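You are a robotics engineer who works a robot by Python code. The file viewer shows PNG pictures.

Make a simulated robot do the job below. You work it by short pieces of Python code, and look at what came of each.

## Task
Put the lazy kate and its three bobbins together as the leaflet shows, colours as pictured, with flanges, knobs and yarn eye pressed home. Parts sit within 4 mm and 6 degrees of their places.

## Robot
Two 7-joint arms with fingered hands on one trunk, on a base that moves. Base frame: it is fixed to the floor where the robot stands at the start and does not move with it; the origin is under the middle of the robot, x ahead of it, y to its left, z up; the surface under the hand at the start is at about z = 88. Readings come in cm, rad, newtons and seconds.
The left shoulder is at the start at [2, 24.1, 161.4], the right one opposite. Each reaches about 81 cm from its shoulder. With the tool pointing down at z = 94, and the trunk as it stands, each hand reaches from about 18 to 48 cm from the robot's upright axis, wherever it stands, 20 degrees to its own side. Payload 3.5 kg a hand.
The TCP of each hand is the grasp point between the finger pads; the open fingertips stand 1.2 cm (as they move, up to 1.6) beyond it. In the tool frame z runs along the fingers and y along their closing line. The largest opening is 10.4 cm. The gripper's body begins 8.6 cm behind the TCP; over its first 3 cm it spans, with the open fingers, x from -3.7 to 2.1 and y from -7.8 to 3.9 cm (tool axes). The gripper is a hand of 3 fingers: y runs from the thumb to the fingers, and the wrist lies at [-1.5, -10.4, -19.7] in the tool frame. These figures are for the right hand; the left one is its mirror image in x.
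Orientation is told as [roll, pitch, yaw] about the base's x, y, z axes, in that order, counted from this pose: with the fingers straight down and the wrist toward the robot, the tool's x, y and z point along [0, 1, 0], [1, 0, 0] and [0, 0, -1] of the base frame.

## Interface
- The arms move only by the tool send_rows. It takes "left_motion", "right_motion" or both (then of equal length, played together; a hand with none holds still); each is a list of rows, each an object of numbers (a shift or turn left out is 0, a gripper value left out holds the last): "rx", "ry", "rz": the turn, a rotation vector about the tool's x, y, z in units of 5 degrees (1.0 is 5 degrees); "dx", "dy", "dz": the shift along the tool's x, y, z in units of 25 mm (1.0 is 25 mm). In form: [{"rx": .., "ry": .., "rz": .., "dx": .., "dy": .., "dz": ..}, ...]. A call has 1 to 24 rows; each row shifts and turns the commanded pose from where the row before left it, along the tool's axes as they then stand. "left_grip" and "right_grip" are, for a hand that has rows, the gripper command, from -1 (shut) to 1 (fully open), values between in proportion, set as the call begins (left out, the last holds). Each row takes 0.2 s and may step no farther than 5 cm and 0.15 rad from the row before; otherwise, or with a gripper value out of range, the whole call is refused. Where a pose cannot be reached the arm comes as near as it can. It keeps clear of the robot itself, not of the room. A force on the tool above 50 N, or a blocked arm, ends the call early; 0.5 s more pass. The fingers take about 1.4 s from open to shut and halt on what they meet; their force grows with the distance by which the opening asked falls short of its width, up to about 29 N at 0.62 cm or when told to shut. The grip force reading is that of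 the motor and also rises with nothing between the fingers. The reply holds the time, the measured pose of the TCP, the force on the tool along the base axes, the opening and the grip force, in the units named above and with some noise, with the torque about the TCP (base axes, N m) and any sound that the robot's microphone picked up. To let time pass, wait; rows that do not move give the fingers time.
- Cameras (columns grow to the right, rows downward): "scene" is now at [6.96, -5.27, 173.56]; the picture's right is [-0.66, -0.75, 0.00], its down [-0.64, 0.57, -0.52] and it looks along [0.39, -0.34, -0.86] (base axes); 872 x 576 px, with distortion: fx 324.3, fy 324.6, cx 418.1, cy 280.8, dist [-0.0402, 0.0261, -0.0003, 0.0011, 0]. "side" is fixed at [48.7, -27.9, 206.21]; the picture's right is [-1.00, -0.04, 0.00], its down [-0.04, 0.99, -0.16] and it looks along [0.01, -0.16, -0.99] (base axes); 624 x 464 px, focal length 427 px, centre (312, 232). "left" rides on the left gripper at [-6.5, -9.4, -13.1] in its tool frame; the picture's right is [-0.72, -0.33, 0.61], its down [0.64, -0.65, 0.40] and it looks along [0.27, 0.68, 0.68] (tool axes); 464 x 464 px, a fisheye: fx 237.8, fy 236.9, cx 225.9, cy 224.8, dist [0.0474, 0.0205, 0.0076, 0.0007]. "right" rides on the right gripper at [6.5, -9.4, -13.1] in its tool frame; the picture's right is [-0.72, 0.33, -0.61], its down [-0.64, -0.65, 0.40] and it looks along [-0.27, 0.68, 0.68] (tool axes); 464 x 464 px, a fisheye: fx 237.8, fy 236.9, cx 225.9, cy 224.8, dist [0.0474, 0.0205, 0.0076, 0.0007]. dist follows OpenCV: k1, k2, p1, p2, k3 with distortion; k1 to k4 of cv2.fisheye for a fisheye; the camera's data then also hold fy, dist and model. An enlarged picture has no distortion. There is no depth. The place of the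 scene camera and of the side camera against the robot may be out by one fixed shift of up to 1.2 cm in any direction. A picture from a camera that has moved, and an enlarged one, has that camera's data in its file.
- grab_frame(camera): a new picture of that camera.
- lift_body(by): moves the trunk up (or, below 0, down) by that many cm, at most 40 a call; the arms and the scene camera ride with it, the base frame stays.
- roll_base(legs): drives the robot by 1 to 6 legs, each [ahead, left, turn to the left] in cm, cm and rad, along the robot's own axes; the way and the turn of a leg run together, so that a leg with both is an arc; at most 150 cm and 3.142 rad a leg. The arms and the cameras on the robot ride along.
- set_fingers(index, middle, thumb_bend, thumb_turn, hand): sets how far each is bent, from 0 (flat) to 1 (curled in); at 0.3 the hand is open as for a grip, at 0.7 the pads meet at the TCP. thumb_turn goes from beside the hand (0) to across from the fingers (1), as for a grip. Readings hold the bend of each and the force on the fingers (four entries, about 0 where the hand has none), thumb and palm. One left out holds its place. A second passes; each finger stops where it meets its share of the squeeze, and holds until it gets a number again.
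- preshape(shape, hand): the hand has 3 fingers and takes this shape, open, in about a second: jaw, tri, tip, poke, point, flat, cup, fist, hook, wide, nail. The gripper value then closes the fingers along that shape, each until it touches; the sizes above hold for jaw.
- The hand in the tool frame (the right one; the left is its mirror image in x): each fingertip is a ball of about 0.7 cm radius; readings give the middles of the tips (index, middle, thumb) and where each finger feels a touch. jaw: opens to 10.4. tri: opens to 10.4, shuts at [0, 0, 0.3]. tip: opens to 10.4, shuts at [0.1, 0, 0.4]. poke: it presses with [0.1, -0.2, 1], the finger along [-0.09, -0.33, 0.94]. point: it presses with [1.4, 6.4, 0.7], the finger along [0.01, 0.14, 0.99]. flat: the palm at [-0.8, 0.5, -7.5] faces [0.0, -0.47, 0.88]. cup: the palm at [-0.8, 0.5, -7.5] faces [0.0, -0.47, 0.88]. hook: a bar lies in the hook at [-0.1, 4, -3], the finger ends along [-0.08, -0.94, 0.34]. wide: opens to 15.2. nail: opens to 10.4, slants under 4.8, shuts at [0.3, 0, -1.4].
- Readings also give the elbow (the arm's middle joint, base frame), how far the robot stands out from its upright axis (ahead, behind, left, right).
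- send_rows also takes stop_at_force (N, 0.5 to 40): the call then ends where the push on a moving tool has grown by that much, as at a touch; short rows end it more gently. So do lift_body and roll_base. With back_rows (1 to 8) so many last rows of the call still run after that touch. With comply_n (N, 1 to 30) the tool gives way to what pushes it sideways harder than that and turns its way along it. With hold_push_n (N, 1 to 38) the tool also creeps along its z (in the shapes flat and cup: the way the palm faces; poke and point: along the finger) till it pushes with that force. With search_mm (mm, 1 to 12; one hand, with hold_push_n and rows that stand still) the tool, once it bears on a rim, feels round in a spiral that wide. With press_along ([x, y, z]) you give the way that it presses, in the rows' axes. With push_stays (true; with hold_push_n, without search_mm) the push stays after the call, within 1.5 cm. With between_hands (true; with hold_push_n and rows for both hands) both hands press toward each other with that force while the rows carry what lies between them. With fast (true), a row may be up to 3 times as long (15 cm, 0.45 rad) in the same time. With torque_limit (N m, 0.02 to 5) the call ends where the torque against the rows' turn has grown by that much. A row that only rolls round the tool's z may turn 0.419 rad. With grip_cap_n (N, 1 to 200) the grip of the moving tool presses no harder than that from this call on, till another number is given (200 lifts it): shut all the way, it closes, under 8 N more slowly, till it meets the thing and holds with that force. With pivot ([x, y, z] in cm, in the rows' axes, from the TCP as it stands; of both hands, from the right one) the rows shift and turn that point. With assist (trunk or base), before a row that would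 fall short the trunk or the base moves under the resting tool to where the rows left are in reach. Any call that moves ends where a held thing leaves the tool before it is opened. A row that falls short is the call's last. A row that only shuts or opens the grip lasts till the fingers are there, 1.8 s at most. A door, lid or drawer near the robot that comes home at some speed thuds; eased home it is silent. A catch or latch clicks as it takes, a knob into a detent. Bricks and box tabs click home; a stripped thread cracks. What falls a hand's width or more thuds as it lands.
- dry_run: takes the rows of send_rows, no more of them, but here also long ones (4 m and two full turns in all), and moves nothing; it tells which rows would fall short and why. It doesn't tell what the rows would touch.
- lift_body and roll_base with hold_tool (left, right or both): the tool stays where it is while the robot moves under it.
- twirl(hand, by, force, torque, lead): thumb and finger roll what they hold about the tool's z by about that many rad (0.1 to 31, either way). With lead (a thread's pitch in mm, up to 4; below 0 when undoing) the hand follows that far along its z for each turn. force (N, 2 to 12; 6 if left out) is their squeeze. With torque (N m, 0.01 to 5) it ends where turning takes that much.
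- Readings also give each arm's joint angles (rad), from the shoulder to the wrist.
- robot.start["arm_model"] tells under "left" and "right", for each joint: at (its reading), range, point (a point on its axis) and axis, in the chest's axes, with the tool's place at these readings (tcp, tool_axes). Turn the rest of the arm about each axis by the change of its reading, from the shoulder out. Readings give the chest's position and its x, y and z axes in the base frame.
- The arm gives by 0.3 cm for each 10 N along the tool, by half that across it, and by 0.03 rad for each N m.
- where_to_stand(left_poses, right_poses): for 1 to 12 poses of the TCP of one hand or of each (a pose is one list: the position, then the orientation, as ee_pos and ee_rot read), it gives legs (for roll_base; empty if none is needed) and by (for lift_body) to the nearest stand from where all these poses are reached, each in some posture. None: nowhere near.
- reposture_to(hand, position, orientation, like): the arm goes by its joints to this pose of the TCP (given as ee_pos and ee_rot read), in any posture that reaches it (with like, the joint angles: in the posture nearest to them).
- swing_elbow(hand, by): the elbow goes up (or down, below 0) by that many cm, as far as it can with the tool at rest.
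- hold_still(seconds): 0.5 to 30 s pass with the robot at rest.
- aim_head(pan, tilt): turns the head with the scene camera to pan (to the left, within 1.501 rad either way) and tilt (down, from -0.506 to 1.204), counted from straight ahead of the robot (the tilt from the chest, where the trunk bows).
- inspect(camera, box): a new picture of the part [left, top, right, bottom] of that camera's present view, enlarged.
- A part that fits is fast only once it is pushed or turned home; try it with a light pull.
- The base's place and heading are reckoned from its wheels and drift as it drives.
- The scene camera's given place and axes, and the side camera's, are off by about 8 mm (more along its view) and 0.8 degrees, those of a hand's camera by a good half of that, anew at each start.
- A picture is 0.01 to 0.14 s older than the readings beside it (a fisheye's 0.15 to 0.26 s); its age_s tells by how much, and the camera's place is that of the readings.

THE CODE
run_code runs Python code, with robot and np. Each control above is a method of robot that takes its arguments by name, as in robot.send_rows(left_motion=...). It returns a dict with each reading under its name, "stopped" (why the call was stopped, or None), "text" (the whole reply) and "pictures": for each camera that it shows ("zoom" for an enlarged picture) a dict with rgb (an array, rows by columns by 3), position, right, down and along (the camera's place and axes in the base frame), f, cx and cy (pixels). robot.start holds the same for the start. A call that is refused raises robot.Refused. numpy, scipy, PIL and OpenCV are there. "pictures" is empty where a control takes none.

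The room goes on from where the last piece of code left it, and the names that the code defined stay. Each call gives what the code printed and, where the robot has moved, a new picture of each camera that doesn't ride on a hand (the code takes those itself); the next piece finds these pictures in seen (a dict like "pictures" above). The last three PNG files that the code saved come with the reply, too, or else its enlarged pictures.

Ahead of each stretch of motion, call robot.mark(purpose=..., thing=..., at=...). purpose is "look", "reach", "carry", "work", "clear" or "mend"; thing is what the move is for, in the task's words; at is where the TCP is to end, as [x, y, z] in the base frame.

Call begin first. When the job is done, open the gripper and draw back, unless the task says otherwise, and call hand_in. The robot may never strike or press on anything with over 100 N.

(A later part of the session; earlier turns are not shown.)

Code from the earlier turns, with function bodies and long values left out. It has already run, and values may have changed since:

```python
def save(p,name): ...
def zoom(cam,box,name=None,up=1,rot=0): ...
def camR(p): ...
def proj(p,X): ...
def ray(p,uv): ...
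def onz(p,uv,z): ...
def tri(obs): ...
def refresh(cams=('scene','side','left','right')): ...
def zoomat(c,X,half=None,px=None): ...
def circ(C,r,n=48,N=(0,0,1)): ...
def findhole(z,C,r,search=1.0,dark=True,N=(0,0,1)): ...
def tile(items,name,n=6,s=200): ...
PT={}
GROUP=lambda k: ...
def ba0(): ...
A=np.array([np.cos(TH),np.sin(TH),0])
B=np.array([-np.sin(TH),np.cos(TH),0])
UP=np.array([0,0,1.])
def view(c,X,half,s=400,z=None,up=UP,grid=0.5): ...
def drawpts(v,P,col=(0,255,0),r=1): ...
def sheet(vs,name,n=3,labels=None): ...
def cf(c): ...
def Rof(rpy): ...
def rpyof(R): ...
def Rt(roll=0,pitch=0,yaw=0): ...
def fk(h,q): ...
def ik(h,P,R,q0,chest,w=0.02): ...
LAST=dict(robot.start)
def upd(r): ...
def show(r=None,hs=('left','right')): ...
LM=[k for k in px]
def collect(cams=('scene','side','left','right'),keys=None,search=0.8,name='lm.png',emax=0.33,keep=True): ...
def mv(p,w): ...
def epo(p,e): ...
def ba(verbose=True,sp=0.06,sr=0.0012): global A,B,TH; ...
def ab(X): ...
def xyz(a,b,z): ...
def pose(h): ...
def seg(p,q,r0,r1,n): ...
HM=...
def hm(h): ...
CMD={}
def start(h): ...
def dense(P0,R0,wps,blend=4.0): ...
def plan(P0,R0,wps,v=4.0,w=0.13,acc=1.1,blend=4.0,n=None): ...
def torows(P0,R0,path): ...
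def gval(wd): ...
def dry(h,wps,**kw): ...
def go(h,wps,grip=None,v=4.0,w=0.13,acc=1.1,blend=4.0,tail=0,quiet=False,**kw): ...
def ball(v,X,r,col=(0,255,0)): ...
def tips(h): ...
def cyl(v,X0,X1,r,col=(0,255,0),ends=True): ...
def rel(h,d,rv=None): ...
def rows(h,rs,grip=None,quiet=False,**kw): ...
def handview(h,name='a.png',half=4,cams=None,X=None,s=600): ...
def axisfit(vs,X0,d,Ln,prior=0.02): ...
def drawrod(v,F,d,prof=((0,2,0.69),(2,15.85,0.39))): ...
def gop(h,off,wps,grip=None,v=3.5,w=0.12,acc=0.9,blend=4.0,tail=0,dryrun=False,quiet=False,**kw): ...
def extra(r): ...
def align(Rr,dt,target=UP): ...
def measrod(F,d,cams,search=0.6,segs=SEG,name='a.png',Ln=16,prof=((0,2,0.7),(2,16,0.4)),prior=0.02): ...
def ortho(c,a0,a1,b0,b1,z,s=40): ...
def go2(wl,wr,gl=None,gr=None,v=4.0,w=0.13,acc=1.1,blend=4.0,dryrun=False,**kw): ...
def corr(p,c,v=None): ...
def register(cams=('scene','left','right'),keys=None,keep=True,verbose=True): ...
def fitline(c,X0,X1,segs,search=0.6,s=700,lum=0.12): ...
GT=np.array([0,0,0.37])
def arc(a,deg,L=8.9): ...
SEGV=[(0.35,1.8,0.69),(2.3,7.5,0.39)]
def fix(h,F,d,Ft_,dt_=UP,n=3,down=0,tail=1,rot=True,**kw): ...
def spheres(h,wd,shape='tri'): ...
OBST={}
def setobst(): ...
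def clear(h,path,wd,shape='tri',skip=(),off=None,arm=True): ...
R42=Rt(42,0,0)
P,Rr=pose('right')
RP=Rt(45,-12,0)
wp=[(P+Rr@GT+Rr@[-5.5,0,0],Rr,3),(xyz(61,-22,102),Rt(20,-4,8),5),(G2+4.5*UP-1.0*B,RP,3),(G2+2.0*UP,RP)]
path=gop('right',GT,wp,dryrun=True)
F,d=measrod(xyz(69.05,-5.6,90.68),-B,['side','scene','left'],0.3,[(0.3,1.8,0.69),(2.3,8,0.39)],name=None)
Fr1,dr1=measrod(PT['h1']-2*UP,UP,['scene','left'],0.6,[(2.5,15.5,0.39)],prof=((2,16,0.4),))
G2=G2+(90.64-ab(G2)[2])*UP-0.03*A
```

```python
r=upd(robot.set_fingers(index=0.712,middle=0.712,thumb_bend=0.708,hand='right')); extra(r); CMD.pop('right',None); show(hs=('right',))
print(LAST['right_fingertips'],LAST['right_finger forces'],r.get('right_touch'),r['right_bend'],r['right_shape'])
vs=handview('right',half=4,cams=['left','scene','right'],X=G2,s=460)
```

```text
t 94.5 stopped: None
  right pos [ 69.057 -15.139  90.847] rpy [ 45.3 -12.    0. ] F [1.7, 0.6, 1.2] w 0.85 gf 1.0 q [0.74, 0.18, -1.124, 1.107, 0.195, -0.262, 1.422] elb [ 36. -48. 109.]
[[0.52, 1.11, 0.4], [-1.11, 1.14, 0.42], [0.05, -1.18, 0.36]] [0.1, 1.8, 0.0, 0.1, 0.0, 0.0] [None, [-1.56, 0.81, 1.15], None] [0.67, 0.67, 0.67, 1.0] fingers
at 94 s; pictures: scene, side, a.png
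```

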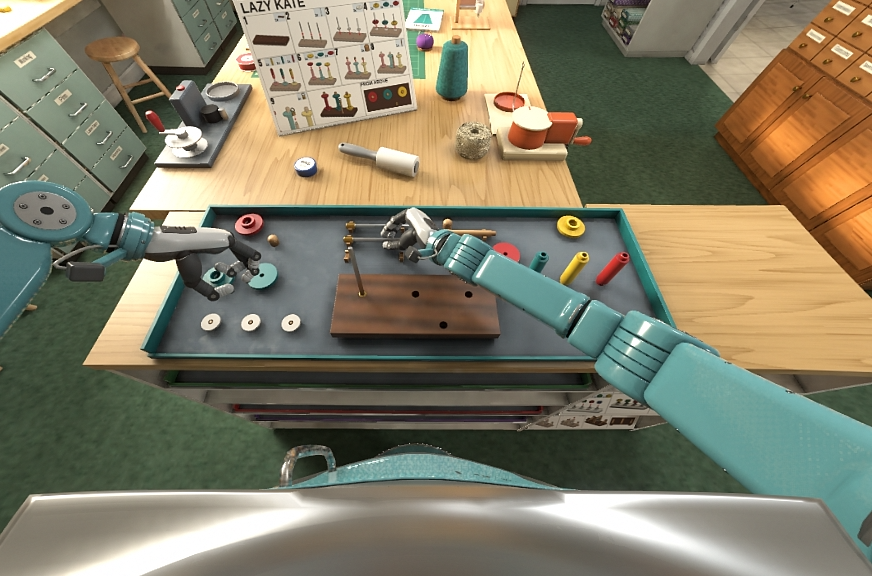

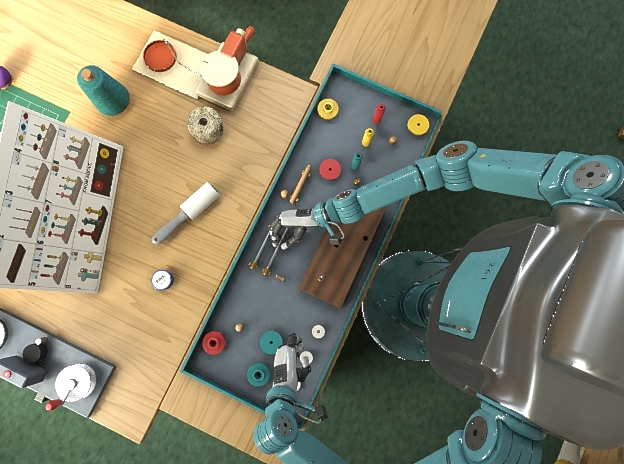

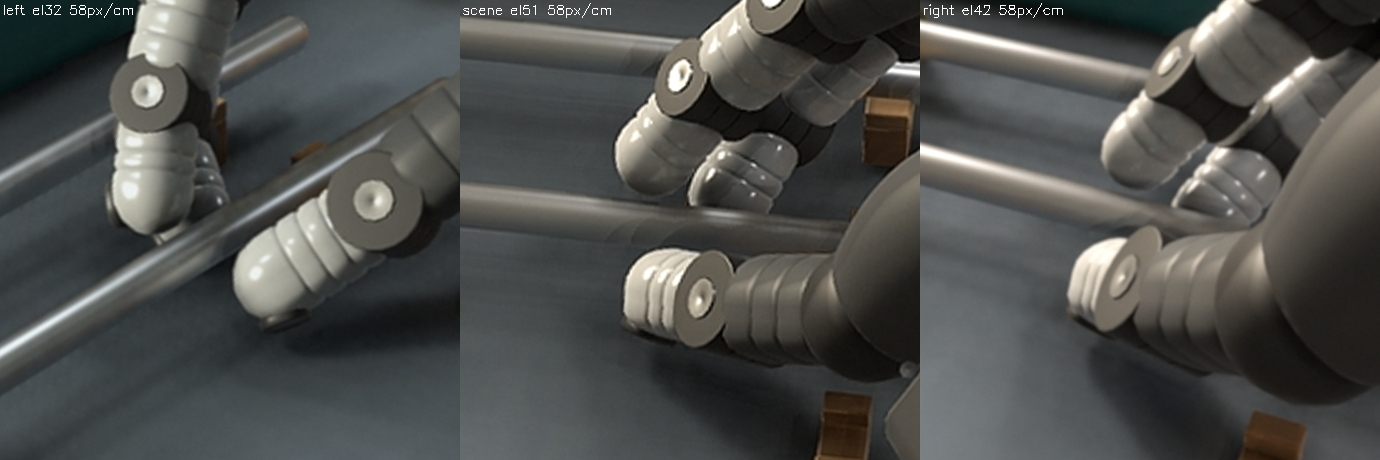

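```python
r=rows('right',[rel('right',0.08*UP),{},{},{},{},{}],grip=-1,grip_cap_n=4); print(r.get('right_touch'),r['right_bend'],r['right_shape'])
```

```text
t 95.8 stopped: None
  right pos [ 68.958 -15.213  90.907] rpy [ 45.4 -11.9  -0.1] F [0.9, -0.6, 0.0] w 0.01 gf 3.7 q [0.738, 0.182, -1.124, 1.108, 0.197, -0.262, 1.424] elb [ 36. -48. 109.]
   tips [[0.97, 0.71, 0.57], [-0.94, 0.77, 0.37], [-0.05, -0.83, 0.4]] ff [5.0, 2.0, 0.1, 0.1, 5.1, 0.1] tq [0.04, -0.02, -0.03]
[[0.66, 0.23, 0.76], [-0.57, 0.34, 0.14], [0.05, -0.32, 0.35]] [0.68, 0.69, 0.7, 1.0] tri
at 96 s; pictures: scene, side
```

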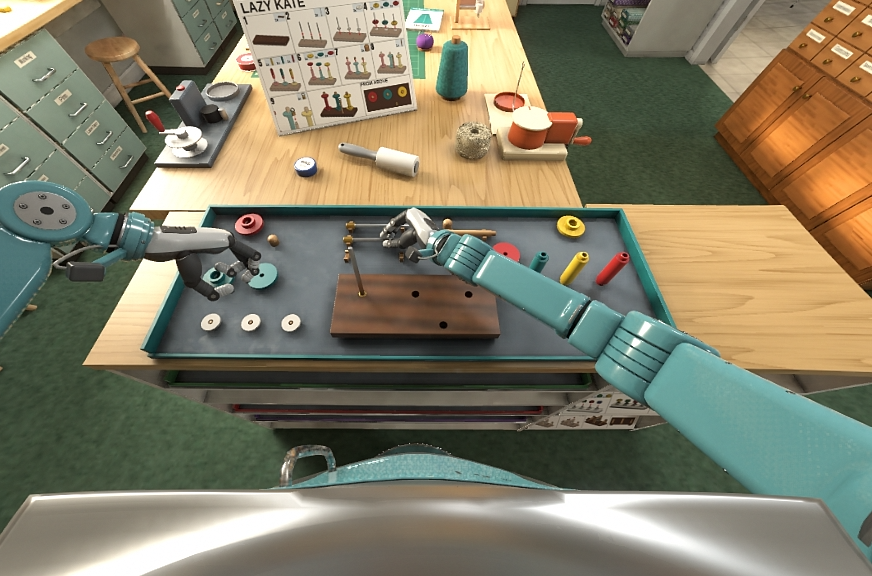

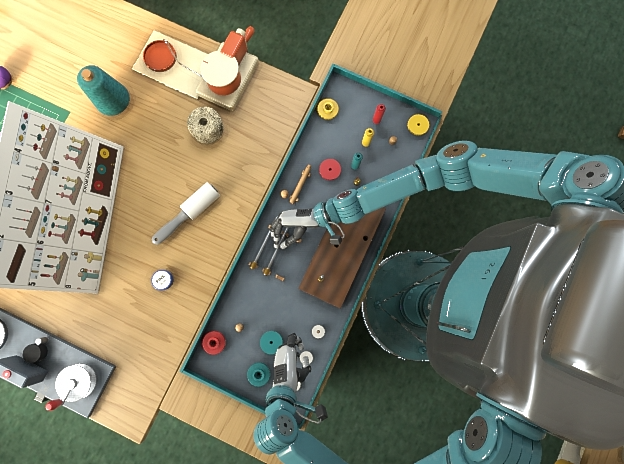

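```python
robot.mark(purpose='carry',thing='second rod',at=list(PT['h2']+8*UP))
wp=[(arc(69.03,16,9.0),Rt(45,-10,0),2),(arc(69.03,32,9.0),Rt(45,-4,0),2),(arc(69.03,44,9.0),Rt(44,0,0))]
path=gop('right',GT,wp,dryrun=True,v=1.3,acc=0.45); clear('right',path,0)
r=gop('right',GT,wp,v=1.3,acc=0.45,tail=1)
register(); P,Rr=pose('right'); G=P+Rr@GT
d=-Rr[:,2]
SG=[(0.35,1.8,0.69),(2.3,8,0.39)]
F,d=measrod(G-9.6*d,d,['side','scene','right'],1.0,SG)
print('tool',Rr.T@(F+9.6*d-P),Rr.T@d)
```

```text
9 rows every row is in reach
clearance {'floor': (0.65, 0, 22), 'board': (2.66, 0, 2), 'back': (4.45, 0, 26)}
10 rows; miss [-0.096  0.128 -0.151] [-0.23  0.04  0.16]
t 97.9 stopped: None
  right pos [ 68.934 -12.703  96.967] rpy [43.8 -0.1  0.2] F [0.0, 0.2, -0.3] w 0.01 gf 3.5 q [0.99, 0.201, -1.293, 1.229, 0.592, -0.559, 1.44] elb [ 41. -49. 114.]
   tips [[0.9, 0.45, 0.4], [-0.94, 0.77, 0.37], [0.12, -0.72, 0.31]] ff [1.6, 3.6, 0.1, 0.1, 3.1, 0.0] touch [[0.35, 0.29, 0.41], [-0.4, 0.47, 0.36], [-0.06, -0.12, 0.31]]
reg ['scene:7 e0.007 s0.02', 'left:7 e0.007 s0.05', 'right:1 e0.001 s0.09']
F [68.911 -5.355 90.2  ] d [ 0.039 -0.741  0.67 ] res [-0.     0.     0.006 -0.014 -0.005  0.013] q [1.97, 2.14, 1.87]
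tool [-0.066  0.353  0.402] [-0.072  0.038 -0.997]
at 98 s; pictures: scene, side, a.png
```

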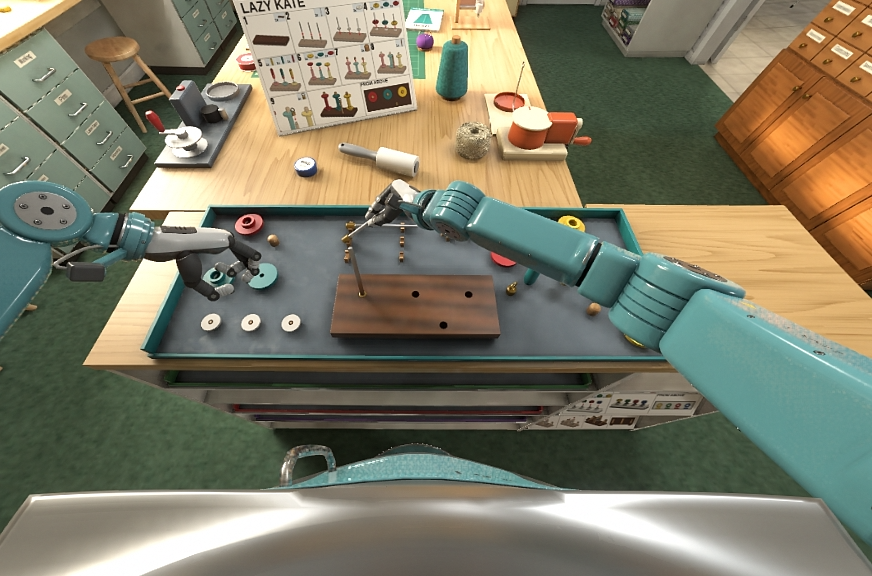

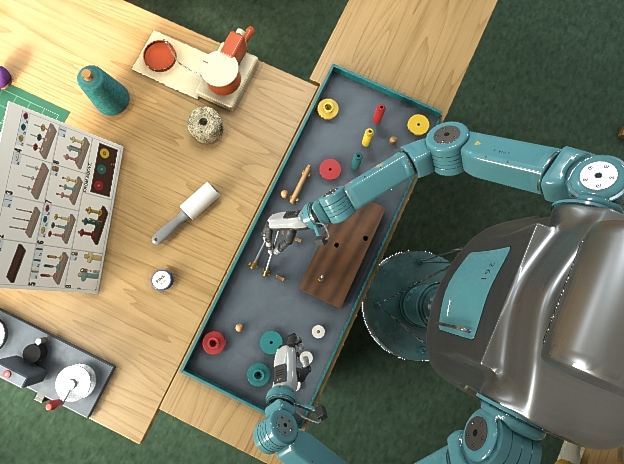

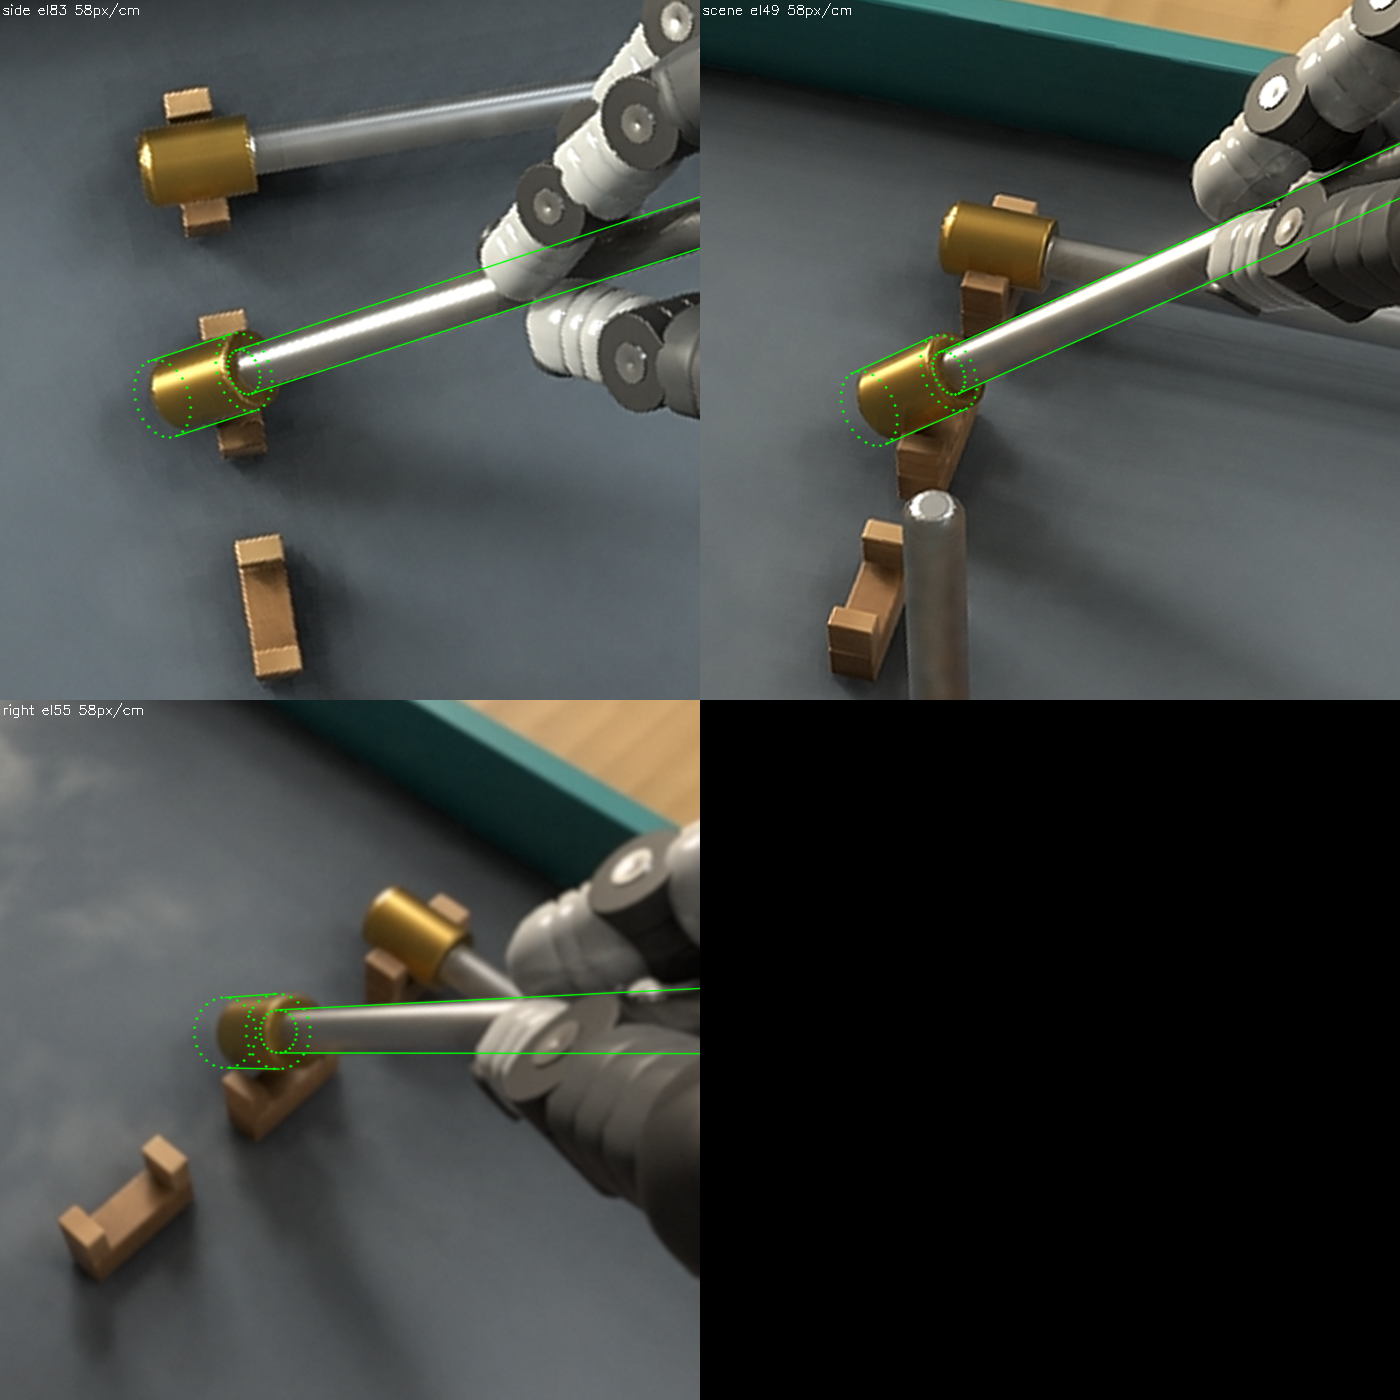

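```python
F=F+0.25*d; Ft=Rr.T@(F-P); dt=Rr.T@d
dte=np.array([0.0,0.045,-1]); dte/=np.linalg.norm(dte)
Rf=align(Rt(0,0,15),dte); a0,b0,z0=ab(F)
Fte=Rr.T@(F+9.35*d-P)-9.35*dte
wp=[(xyz(a0,b0+0.05,z0),Rt(24,0,0),2.0),(xyz(a0-0.3,b0-0.5,94.3),Rt(10,0,4),3),(xyz(63.5,-20,94.6),Rf,5),(xyz(55.3,-21.1,94.2),Rf,1.5),(PT['h2']+0.55*UP+Rf@(Ft-Fte),Rf)]
path=gop('right',Ft,wp,dryrun=True,v=2.6,w=0.09,acc=0.6); clear('right',path,0)
r=gop('right',Ft,wp,v=2.6,w=0.09,acc=0.6,tail=1)
SV={'scene':[(0.35,1.8,0.69),(2.3,6,0.39)],'left':SEGV,'right':SEGV}
if not r['stopped']:
    register(); P,Rr=pose('right')
    F,d=measrod(P+Rr@Fte,Rr@dte,['scene','left','right'],0.9,SV)
    print('tool',Rr.T@(F+9.35*d-P),Rr.T@d,'off',ab(F)-ab(PT['h2']))
```

```text
20 rows every row is in reach
clearance {}
21 rows; miss [0.14  0.057 0.031] [-0.04  0.12  0.12]
t 102.3 stopped: None
  right pos [ 54.539 -21.092 102.457] rpy [-0.1 -2.5 15.1] F [0.3, 0.2, -0.6] w 0.01 gf 4.2 q [1.302, 0.361, -1.599, 2.035, 0.55, -1.477, 1.44] elb [ 44. -54. 122.]
   tips [[0.91, 0.38, 0.36], [-0.81, 0.84, 0.33], [0.1, -0.57, 0.27]] ff [3.8, 4.6, 0.0, 0.0, 3.0, 0.0] touch [[0.47, 0.38, 0.4], [-0.4, 0.62, 0.43], [0.09, 0.06, 0.32]]
reg ['scene:7 e0.005 s0.02', 'left:7 e0.008 s0.04', 'right:7 e0.011 s0.10']
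F [ 54.819 -21.034  92.721] d [ 0.002 -0.002  1.   ] res [-0.016 -0.004 -0.006 -0.001  0.019  0.003] q [2.62, 2.12, 2.17]
tool [-0.037  0.28   0.398] [-0.003  0.044 -0.999] off [0.044 0.082 0.581]
at 102 s; pictures: scene, side, a.png
```

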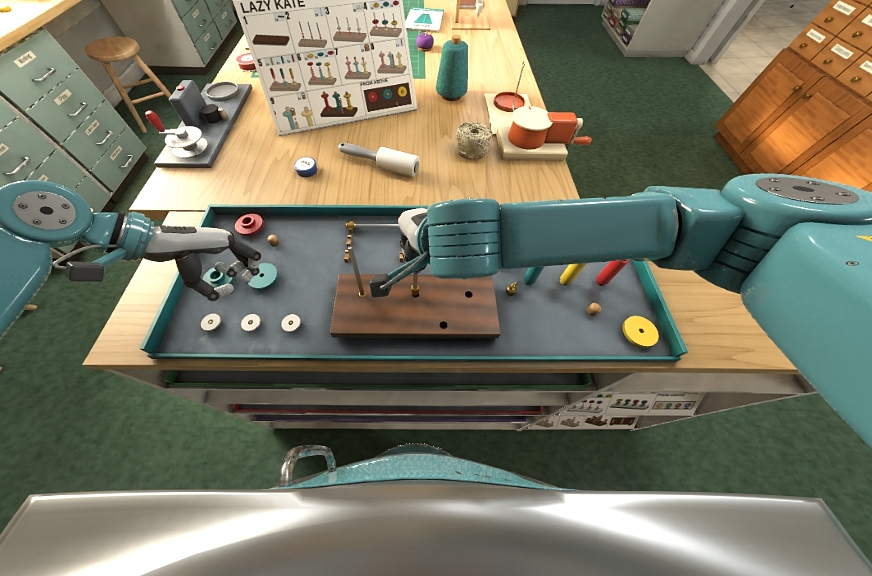

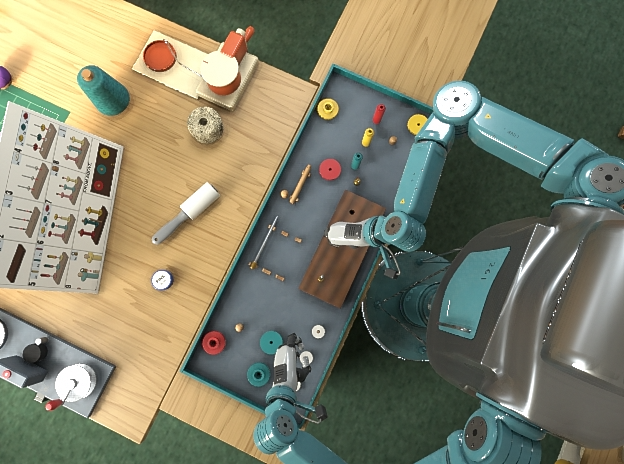

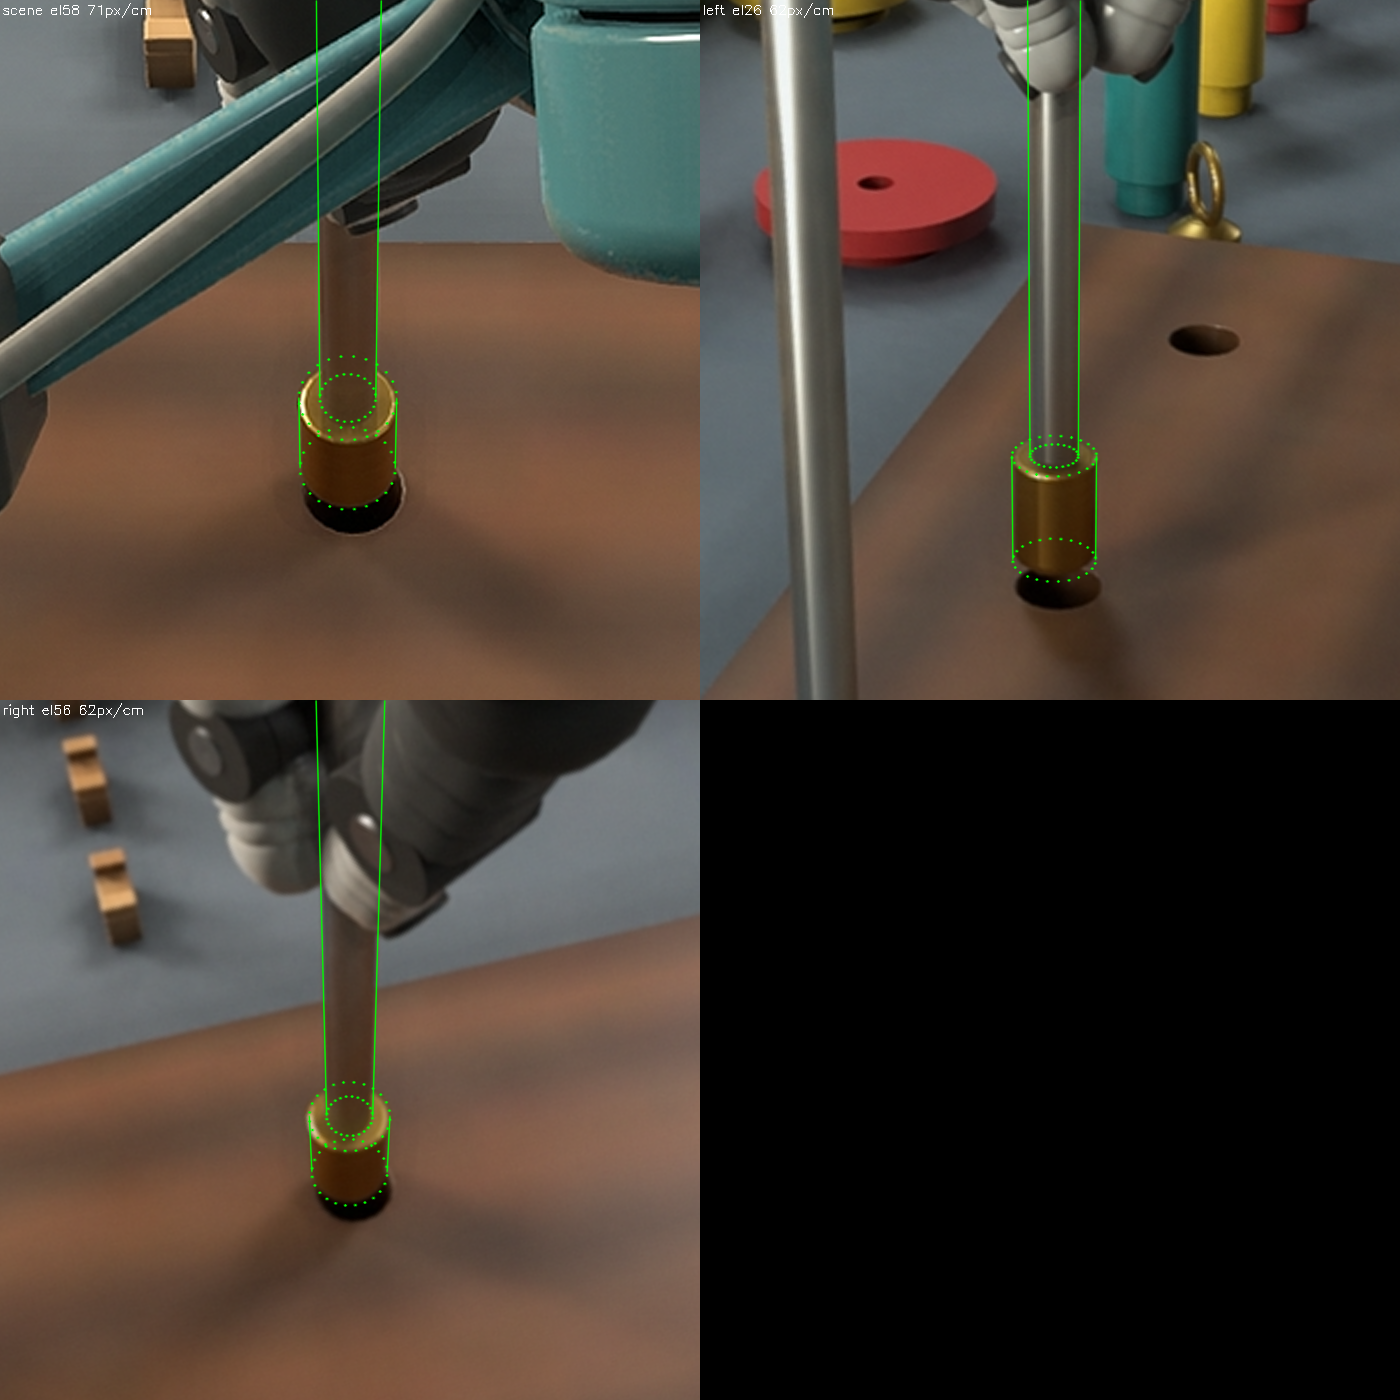

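```python
robot.mark(purpose='work',thing='second rod',at=list(pose('right')[0]-2.5*UP))
dv=(PT['h2']-F)*[1,1,0]
r=rows('right',[rel('right',dv*0.7-0.15*UP)]+[rel('right',-x*UP) for x in(0.25,0.25,0.3,0.4,0.45,0.4,0.25,0.15,0.1)]+[{}],stop_at_force=2.5); print(r.get('right_touch'))
vs=handview('right',half=3,cams=['left','scene','right'],X=PT['h2']+1*UP,s=460)
```

```text
>> stopped in row 11 (right hand): the force on the tool changed by as much as was asked; the commanded pose now lies on the row's line, as far along as the tool got
t 105.0 stopped: stopped in row 11 (right hand): the force on the tool changed by as much as was asked; the commanded pose now lies on the row's line, as far along as the tool got
  right pos [ 54.467 -21.025  99.837] rpy [-0.1 -2.5 15.1] F [0.1, 1.0, 1.6] w 0.01 gf 3.8 q [1.255, 0.354, -1.63, 1.997, 0.489, -1.44, 1.447] elb [ 44. -53. 121.]
   tips [[0.91, 0.38, 0.36], [-0.76, 0.74, 0.42], [0.1, -0.57, 0.27]] ff [4.1, 5.3, 0.0, 0.0, 3.3, 0.0] tq [-0.01, -0.02, 0.01]
[[0.3, 0.5, 0.39], [-0.42, 0.58, 0.57], [0.06, 0.06, 0.26]]
at 105 s; pictures: scene, side, a.png
```

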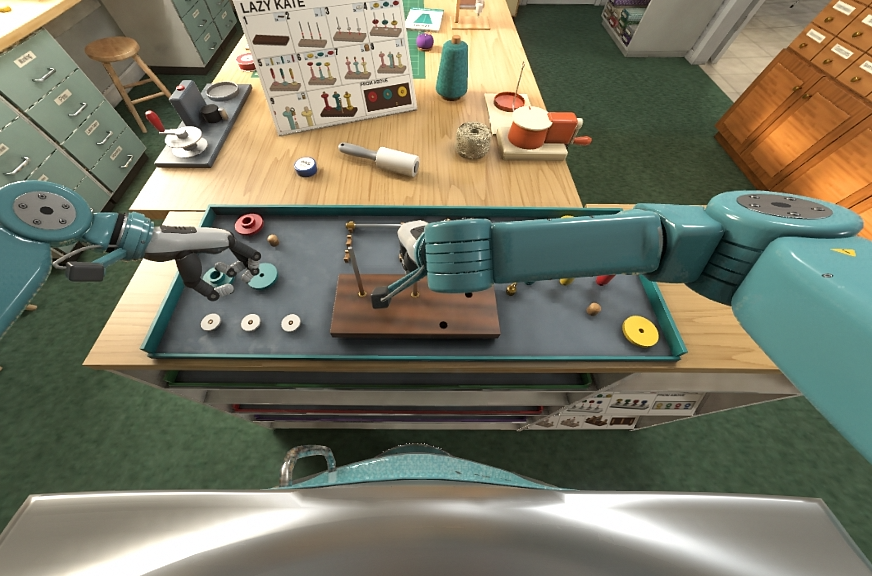

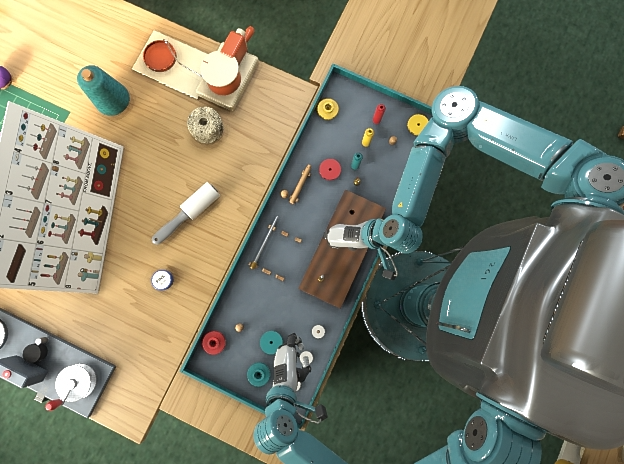

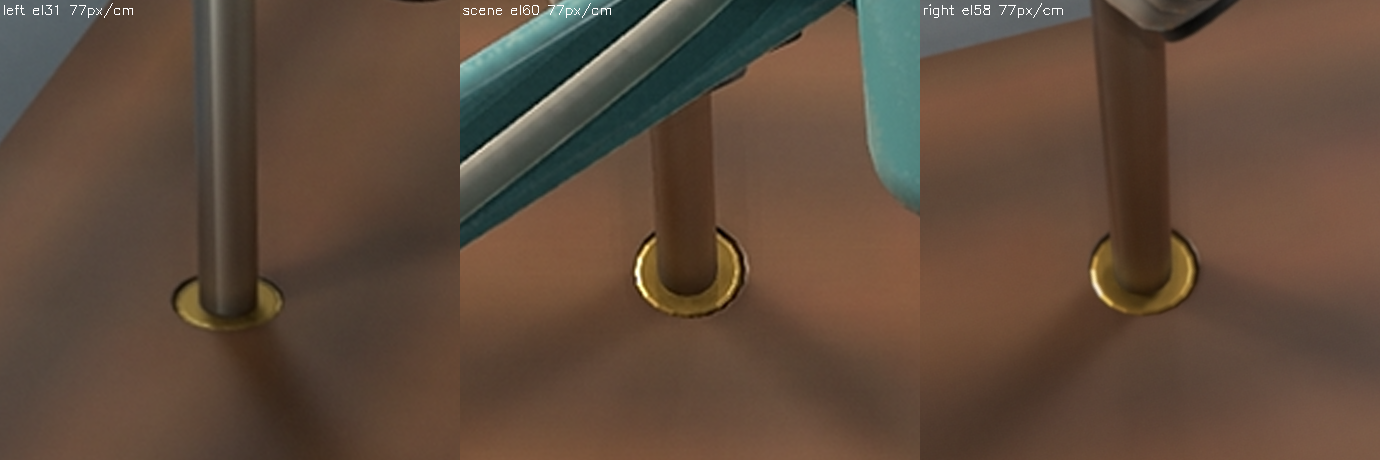

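```python
OBST['rod2']=(54.775,-21.116,92,106.15,0.4); LM.remove('h2')
P,Rr=pose('right')
robot.mark(purpose='clear',thing='second rod',at=list(P+Rr@[-5,0.4,0]))
r=rows('right',[{},{},{'dy':0.2/2.5},{'dy':0.15/2.5}],grip=gval(3.0),quiet=True); print(LAST['right_fingertips'],LAST['right_finger forces'])
P,Rr=pose('right'); RP=Rt(45,-9,0)
G3=xyz(72.93,-15.0,90.68)
wp=[(P+Rr@GT+Rr@[-4.5,0,-0.3],Rr,2.5),(xyz(65,-25,103),Rt(15,-3,8),5),(G3+6*UP-1.5*B,RP,3),(G3+3.0*UP,RP)]
path=gop('right',GT,wp,dryrun=True,v=3.5,acc=0.9,w=0.12); clear('right',path[2:],2.8)
clear('right',[(G3-RP@GT,RP)],1.5)
```

```text
[[0.92, 2.2, 0.45], [-0.93, 2.26, 0.34], [-0.03, -2.32, 0.3]] [0.0, 0.0, 0.0, 0.1, 0.0, 0.0]
13 rows every row is in reach
clearance {'back': (1.31, 10, 23), 'rod2': (2.64, 10, 10), 'floor': (3.48, 10, 30)}
clearance {'back': (0.02, 0, 25), 'floor': (0.53, 0, 22), 'rod2': (2.57, 0, 10), 'board': (4.49, 0, 1)}
at 107 s; pictures: scene, side
```

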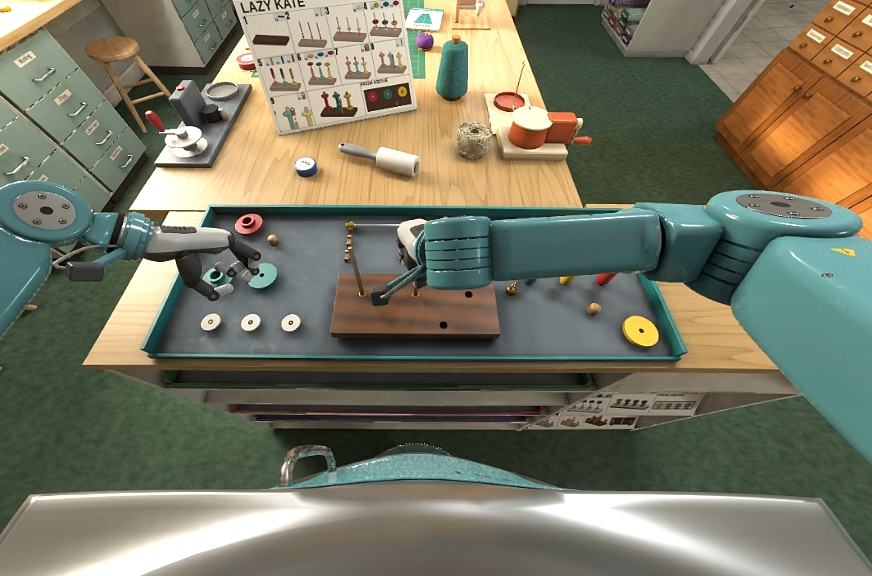

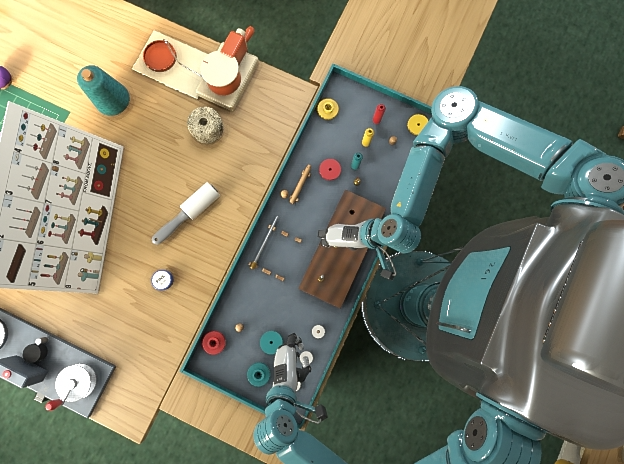

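```python
RP=Rt(45,-12,0)
robot.mark(purpose='reach',thing='third rod',at=list(G3-RP@GT))
wp=[(P+Rr@GT+Rr@[-4.5,0,-0.3],Rr,2.5),(xyz(65,-25,103),Rt(15,-3,8),5),(G3+6*UP-1.5*B,RP,3),(G3+3.0*UP,RP)]
r=gop('right',GT,wp,v=3.5,acc=0.9,w=0.12)
register()
F,d=measrod(xyz(72.95,-5.6,90.68),-B,['side','scene'],0.3,[(0.3,1.8,0.69),(2.3,8,0.39)],name=None)
G3=F+9.4*d; G3=G3+(90.72-ab(G3)[2])*UP-0.03*A; print(ab(G3))
r=gop('right',GT,[(G3+1.5*UP,RP,1),(G3,RP)],grip=gval(1.5),v=1.2,acc=0.45,tail=1)
print([ab(t) for t in tips('right')])
vs=handview('right',half=5,cams=['side','scene','right'],X=G3,s=460)
```

```text
13 rows; miss [0.083 0.096 0.221] [-0.1  -0.18 -0.07]
t 110.2 stopped: None
  right pos [ 72.958 -15.165  94.157] rpy [ 45.  -12.2  -0.1] F [0.1, -0.1, 0.0] w 2.95 gf 0.1 q [0.922, 0.169, -1.264, 1.007, 0.344, -0.239, 1.466] elb [ 40. -48. 113.]
   tips [[0.92, 2.2, 0.45], [-0.93, 2.26, 0.34], [-0.03, -2.32, 0.3]] ff [0.0, 0.0, 0.1, 0.0, 0.1, 0.1] touch None
reg ['scene:7 e0.005 s0.02', 'left:6 e0.007 s0.05']
F [72.86  -5.6   90.736] d [ 0.012 -1.    -0.013] res [-0.  0.  0. -0.] q [1.57, 1.64]
[ 72.939 -14.999  90.72 ]
7 rows; miss [ 0.04  -0.082  0.061] [-0.1  -0.18 -0.07]
t 111.8 stopped: None
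  right pos [ 72.925 -15.342  91.037] rpy [ 45.  -12.2  -0.1] F [0.8, 1.4, -0.2] w 1.62 gf 0.1 q [0.897, 0.106, -1.272, 0.846, 0.337, -0.126, 1.445] elb [ 40. -46. 112.]
   tips [[0.94, 1.51, 0.42], [-0.89, 1.51, 0.27], [0.08, -1.4, 0.32]] ff [0.0, 0.0, 0.0, 0.1, 0.1, 0.0] touch None
[array([ 74.324, -14.382,  91.715]), array([ 74.574, -15.783,  90.554]), array([ 71.593, -15.058,  90.575])]
at 112 s; pictures: scene, side, a.png
```

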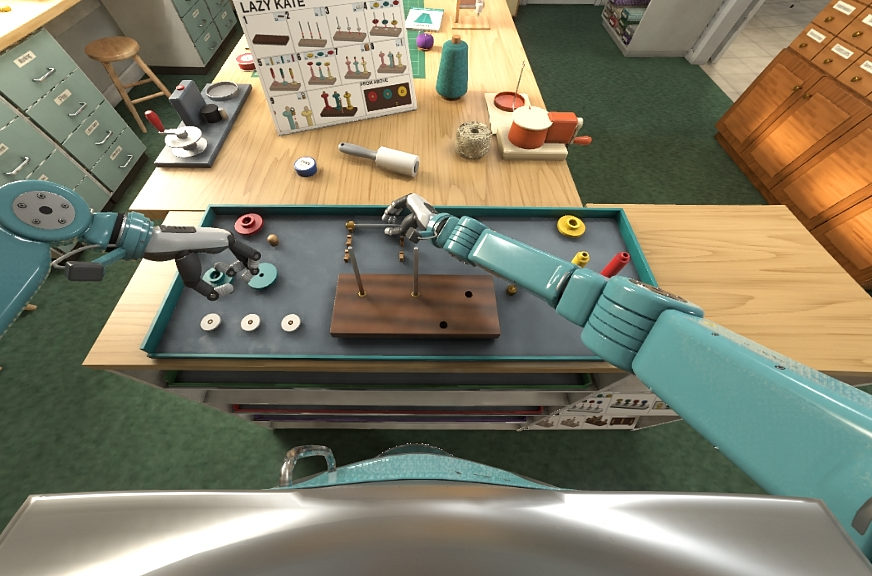

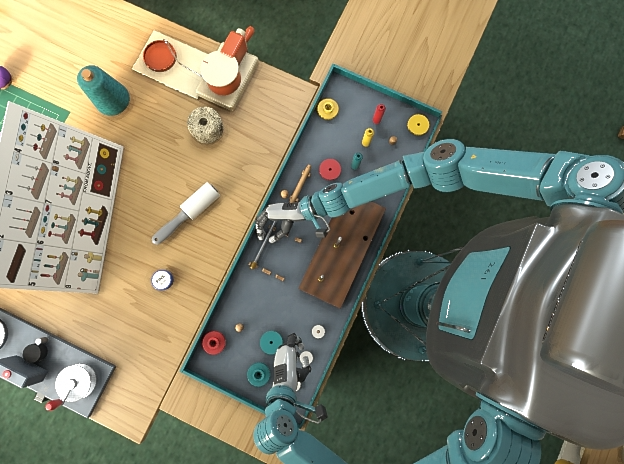

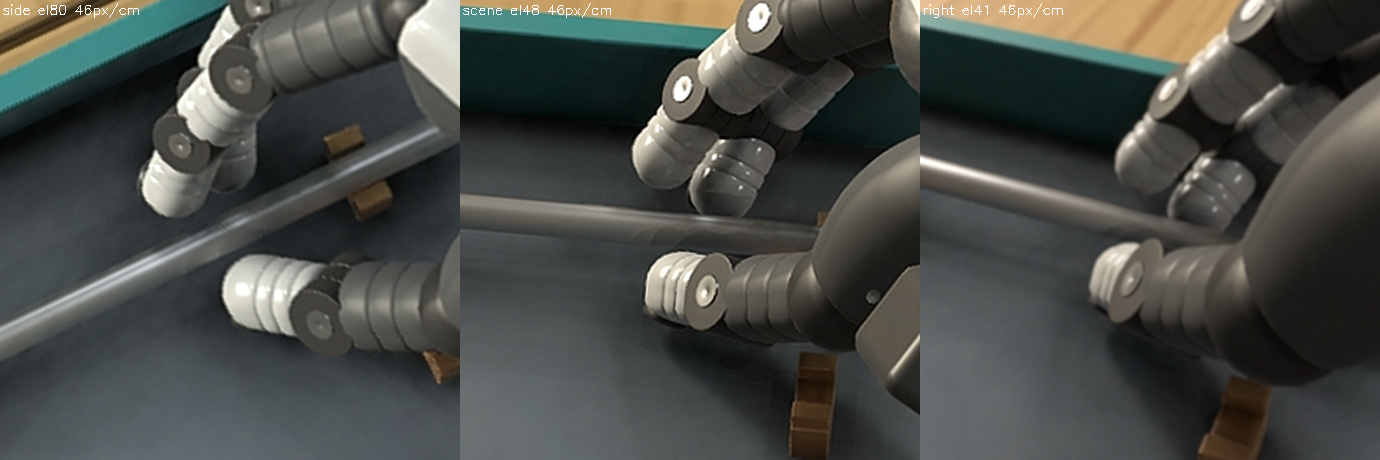

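```python
r=rows('right',[rel('right',-0.1*UP)]+[{}]*7,grip=-1,grip_cap_n=4); print(r.get('right_touch'),r['right_bend'])
ff=LAST['right_finger forces']
if min(ff[0],ff[1],ff[4])>0.8:
    robot.mark(purpose='carry',thing='third rod',at=list(PT['h3']+8*UP))
    wp=[(arc(72.95,16,9.0),Rt(45,-10,0),2),(arc(72.95,32,9.0),Rt(45,-4,0),2),(arc(72.95,44,9.0),Rt(44,0,0))]
    r=gop('right',GT,wp,v=1.3,acc=0.45,tail=1)
    register(); P,Rr=pose('right'); G=P+Rr@GT; d=-Rr[:,2]
    F,d=measrod(G-9.35*d,d,['side','scene','right'],1.0,SG)
    print('tool',Rr.T@(F+9.35*d-P),Rr.T@d)
```

```text
t 113.5 stopped: None
  right pos [ 72.84  -15.27   90.847] rpy [ 45.  -12.2  -0.1] F [0.7, 0.4, 0.4] w 0.21 gf 4.0 q [0.892, 0.106, -1.265, 0.848, 0.332, -0.126, 1.443] elb [ 39. -46. 112.]
   tips [[0.85, 0.74, 0.42], [-0.75, 0.81, 0.42], [-0.01, -0.9, 0.27]] ff [2.9, 1.6, 0.1, 0.0, 3.4, 0.0] tq [0.02, 0.01, 0.01]
[[0.71, 0.37, 0.55], [-0.58, 0.34, 0.08], [0.02, -0.32, 0.32]] [0.68, 0.69, 0.68, 1.0]
10 rows; miss [ 0.096 -0.189 -0.131] [0.03 0.05 0.34]
t 115.8 stopped: None
  right pos [ 73.046 -13.02   96.987] rpy [44.   0.1  0.3] F [0.1, -0.4, -0.9] w 0.3 gf 3.1 q [1.213, 0.127, -1.62, 0.97, 0.899, -0.33, 1.459] elb [ 44. -47. 119.]
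   tips [[0.87, 0.57, 0.38], [-0.81, 0.71, 0.29], [0.1, -0.86, 0.25]] ff [0.6, 1.5, 0.0, 0.0, 1.5, 0.1] touch [[0.28, 0.31, 0.43], [-0.42, 0.34, 0.3], [-0.07, -0.17, 0.21]]
reg ['scene:9 e0.006 s0.03', 'left:7 e0.008 s0.06']
F [72.887 -5.733 90.512] d [ 0.025 -0.73   0.683] res [-0.004 -0.007 -0.041 -0.093  0.044  0.098] q [2.01, 2.2, 1.92]
tool [0.277 0.076 0.384] [-0.05   0.02  -0.999]
at 116 s; pictures: scene, side, a.png
```

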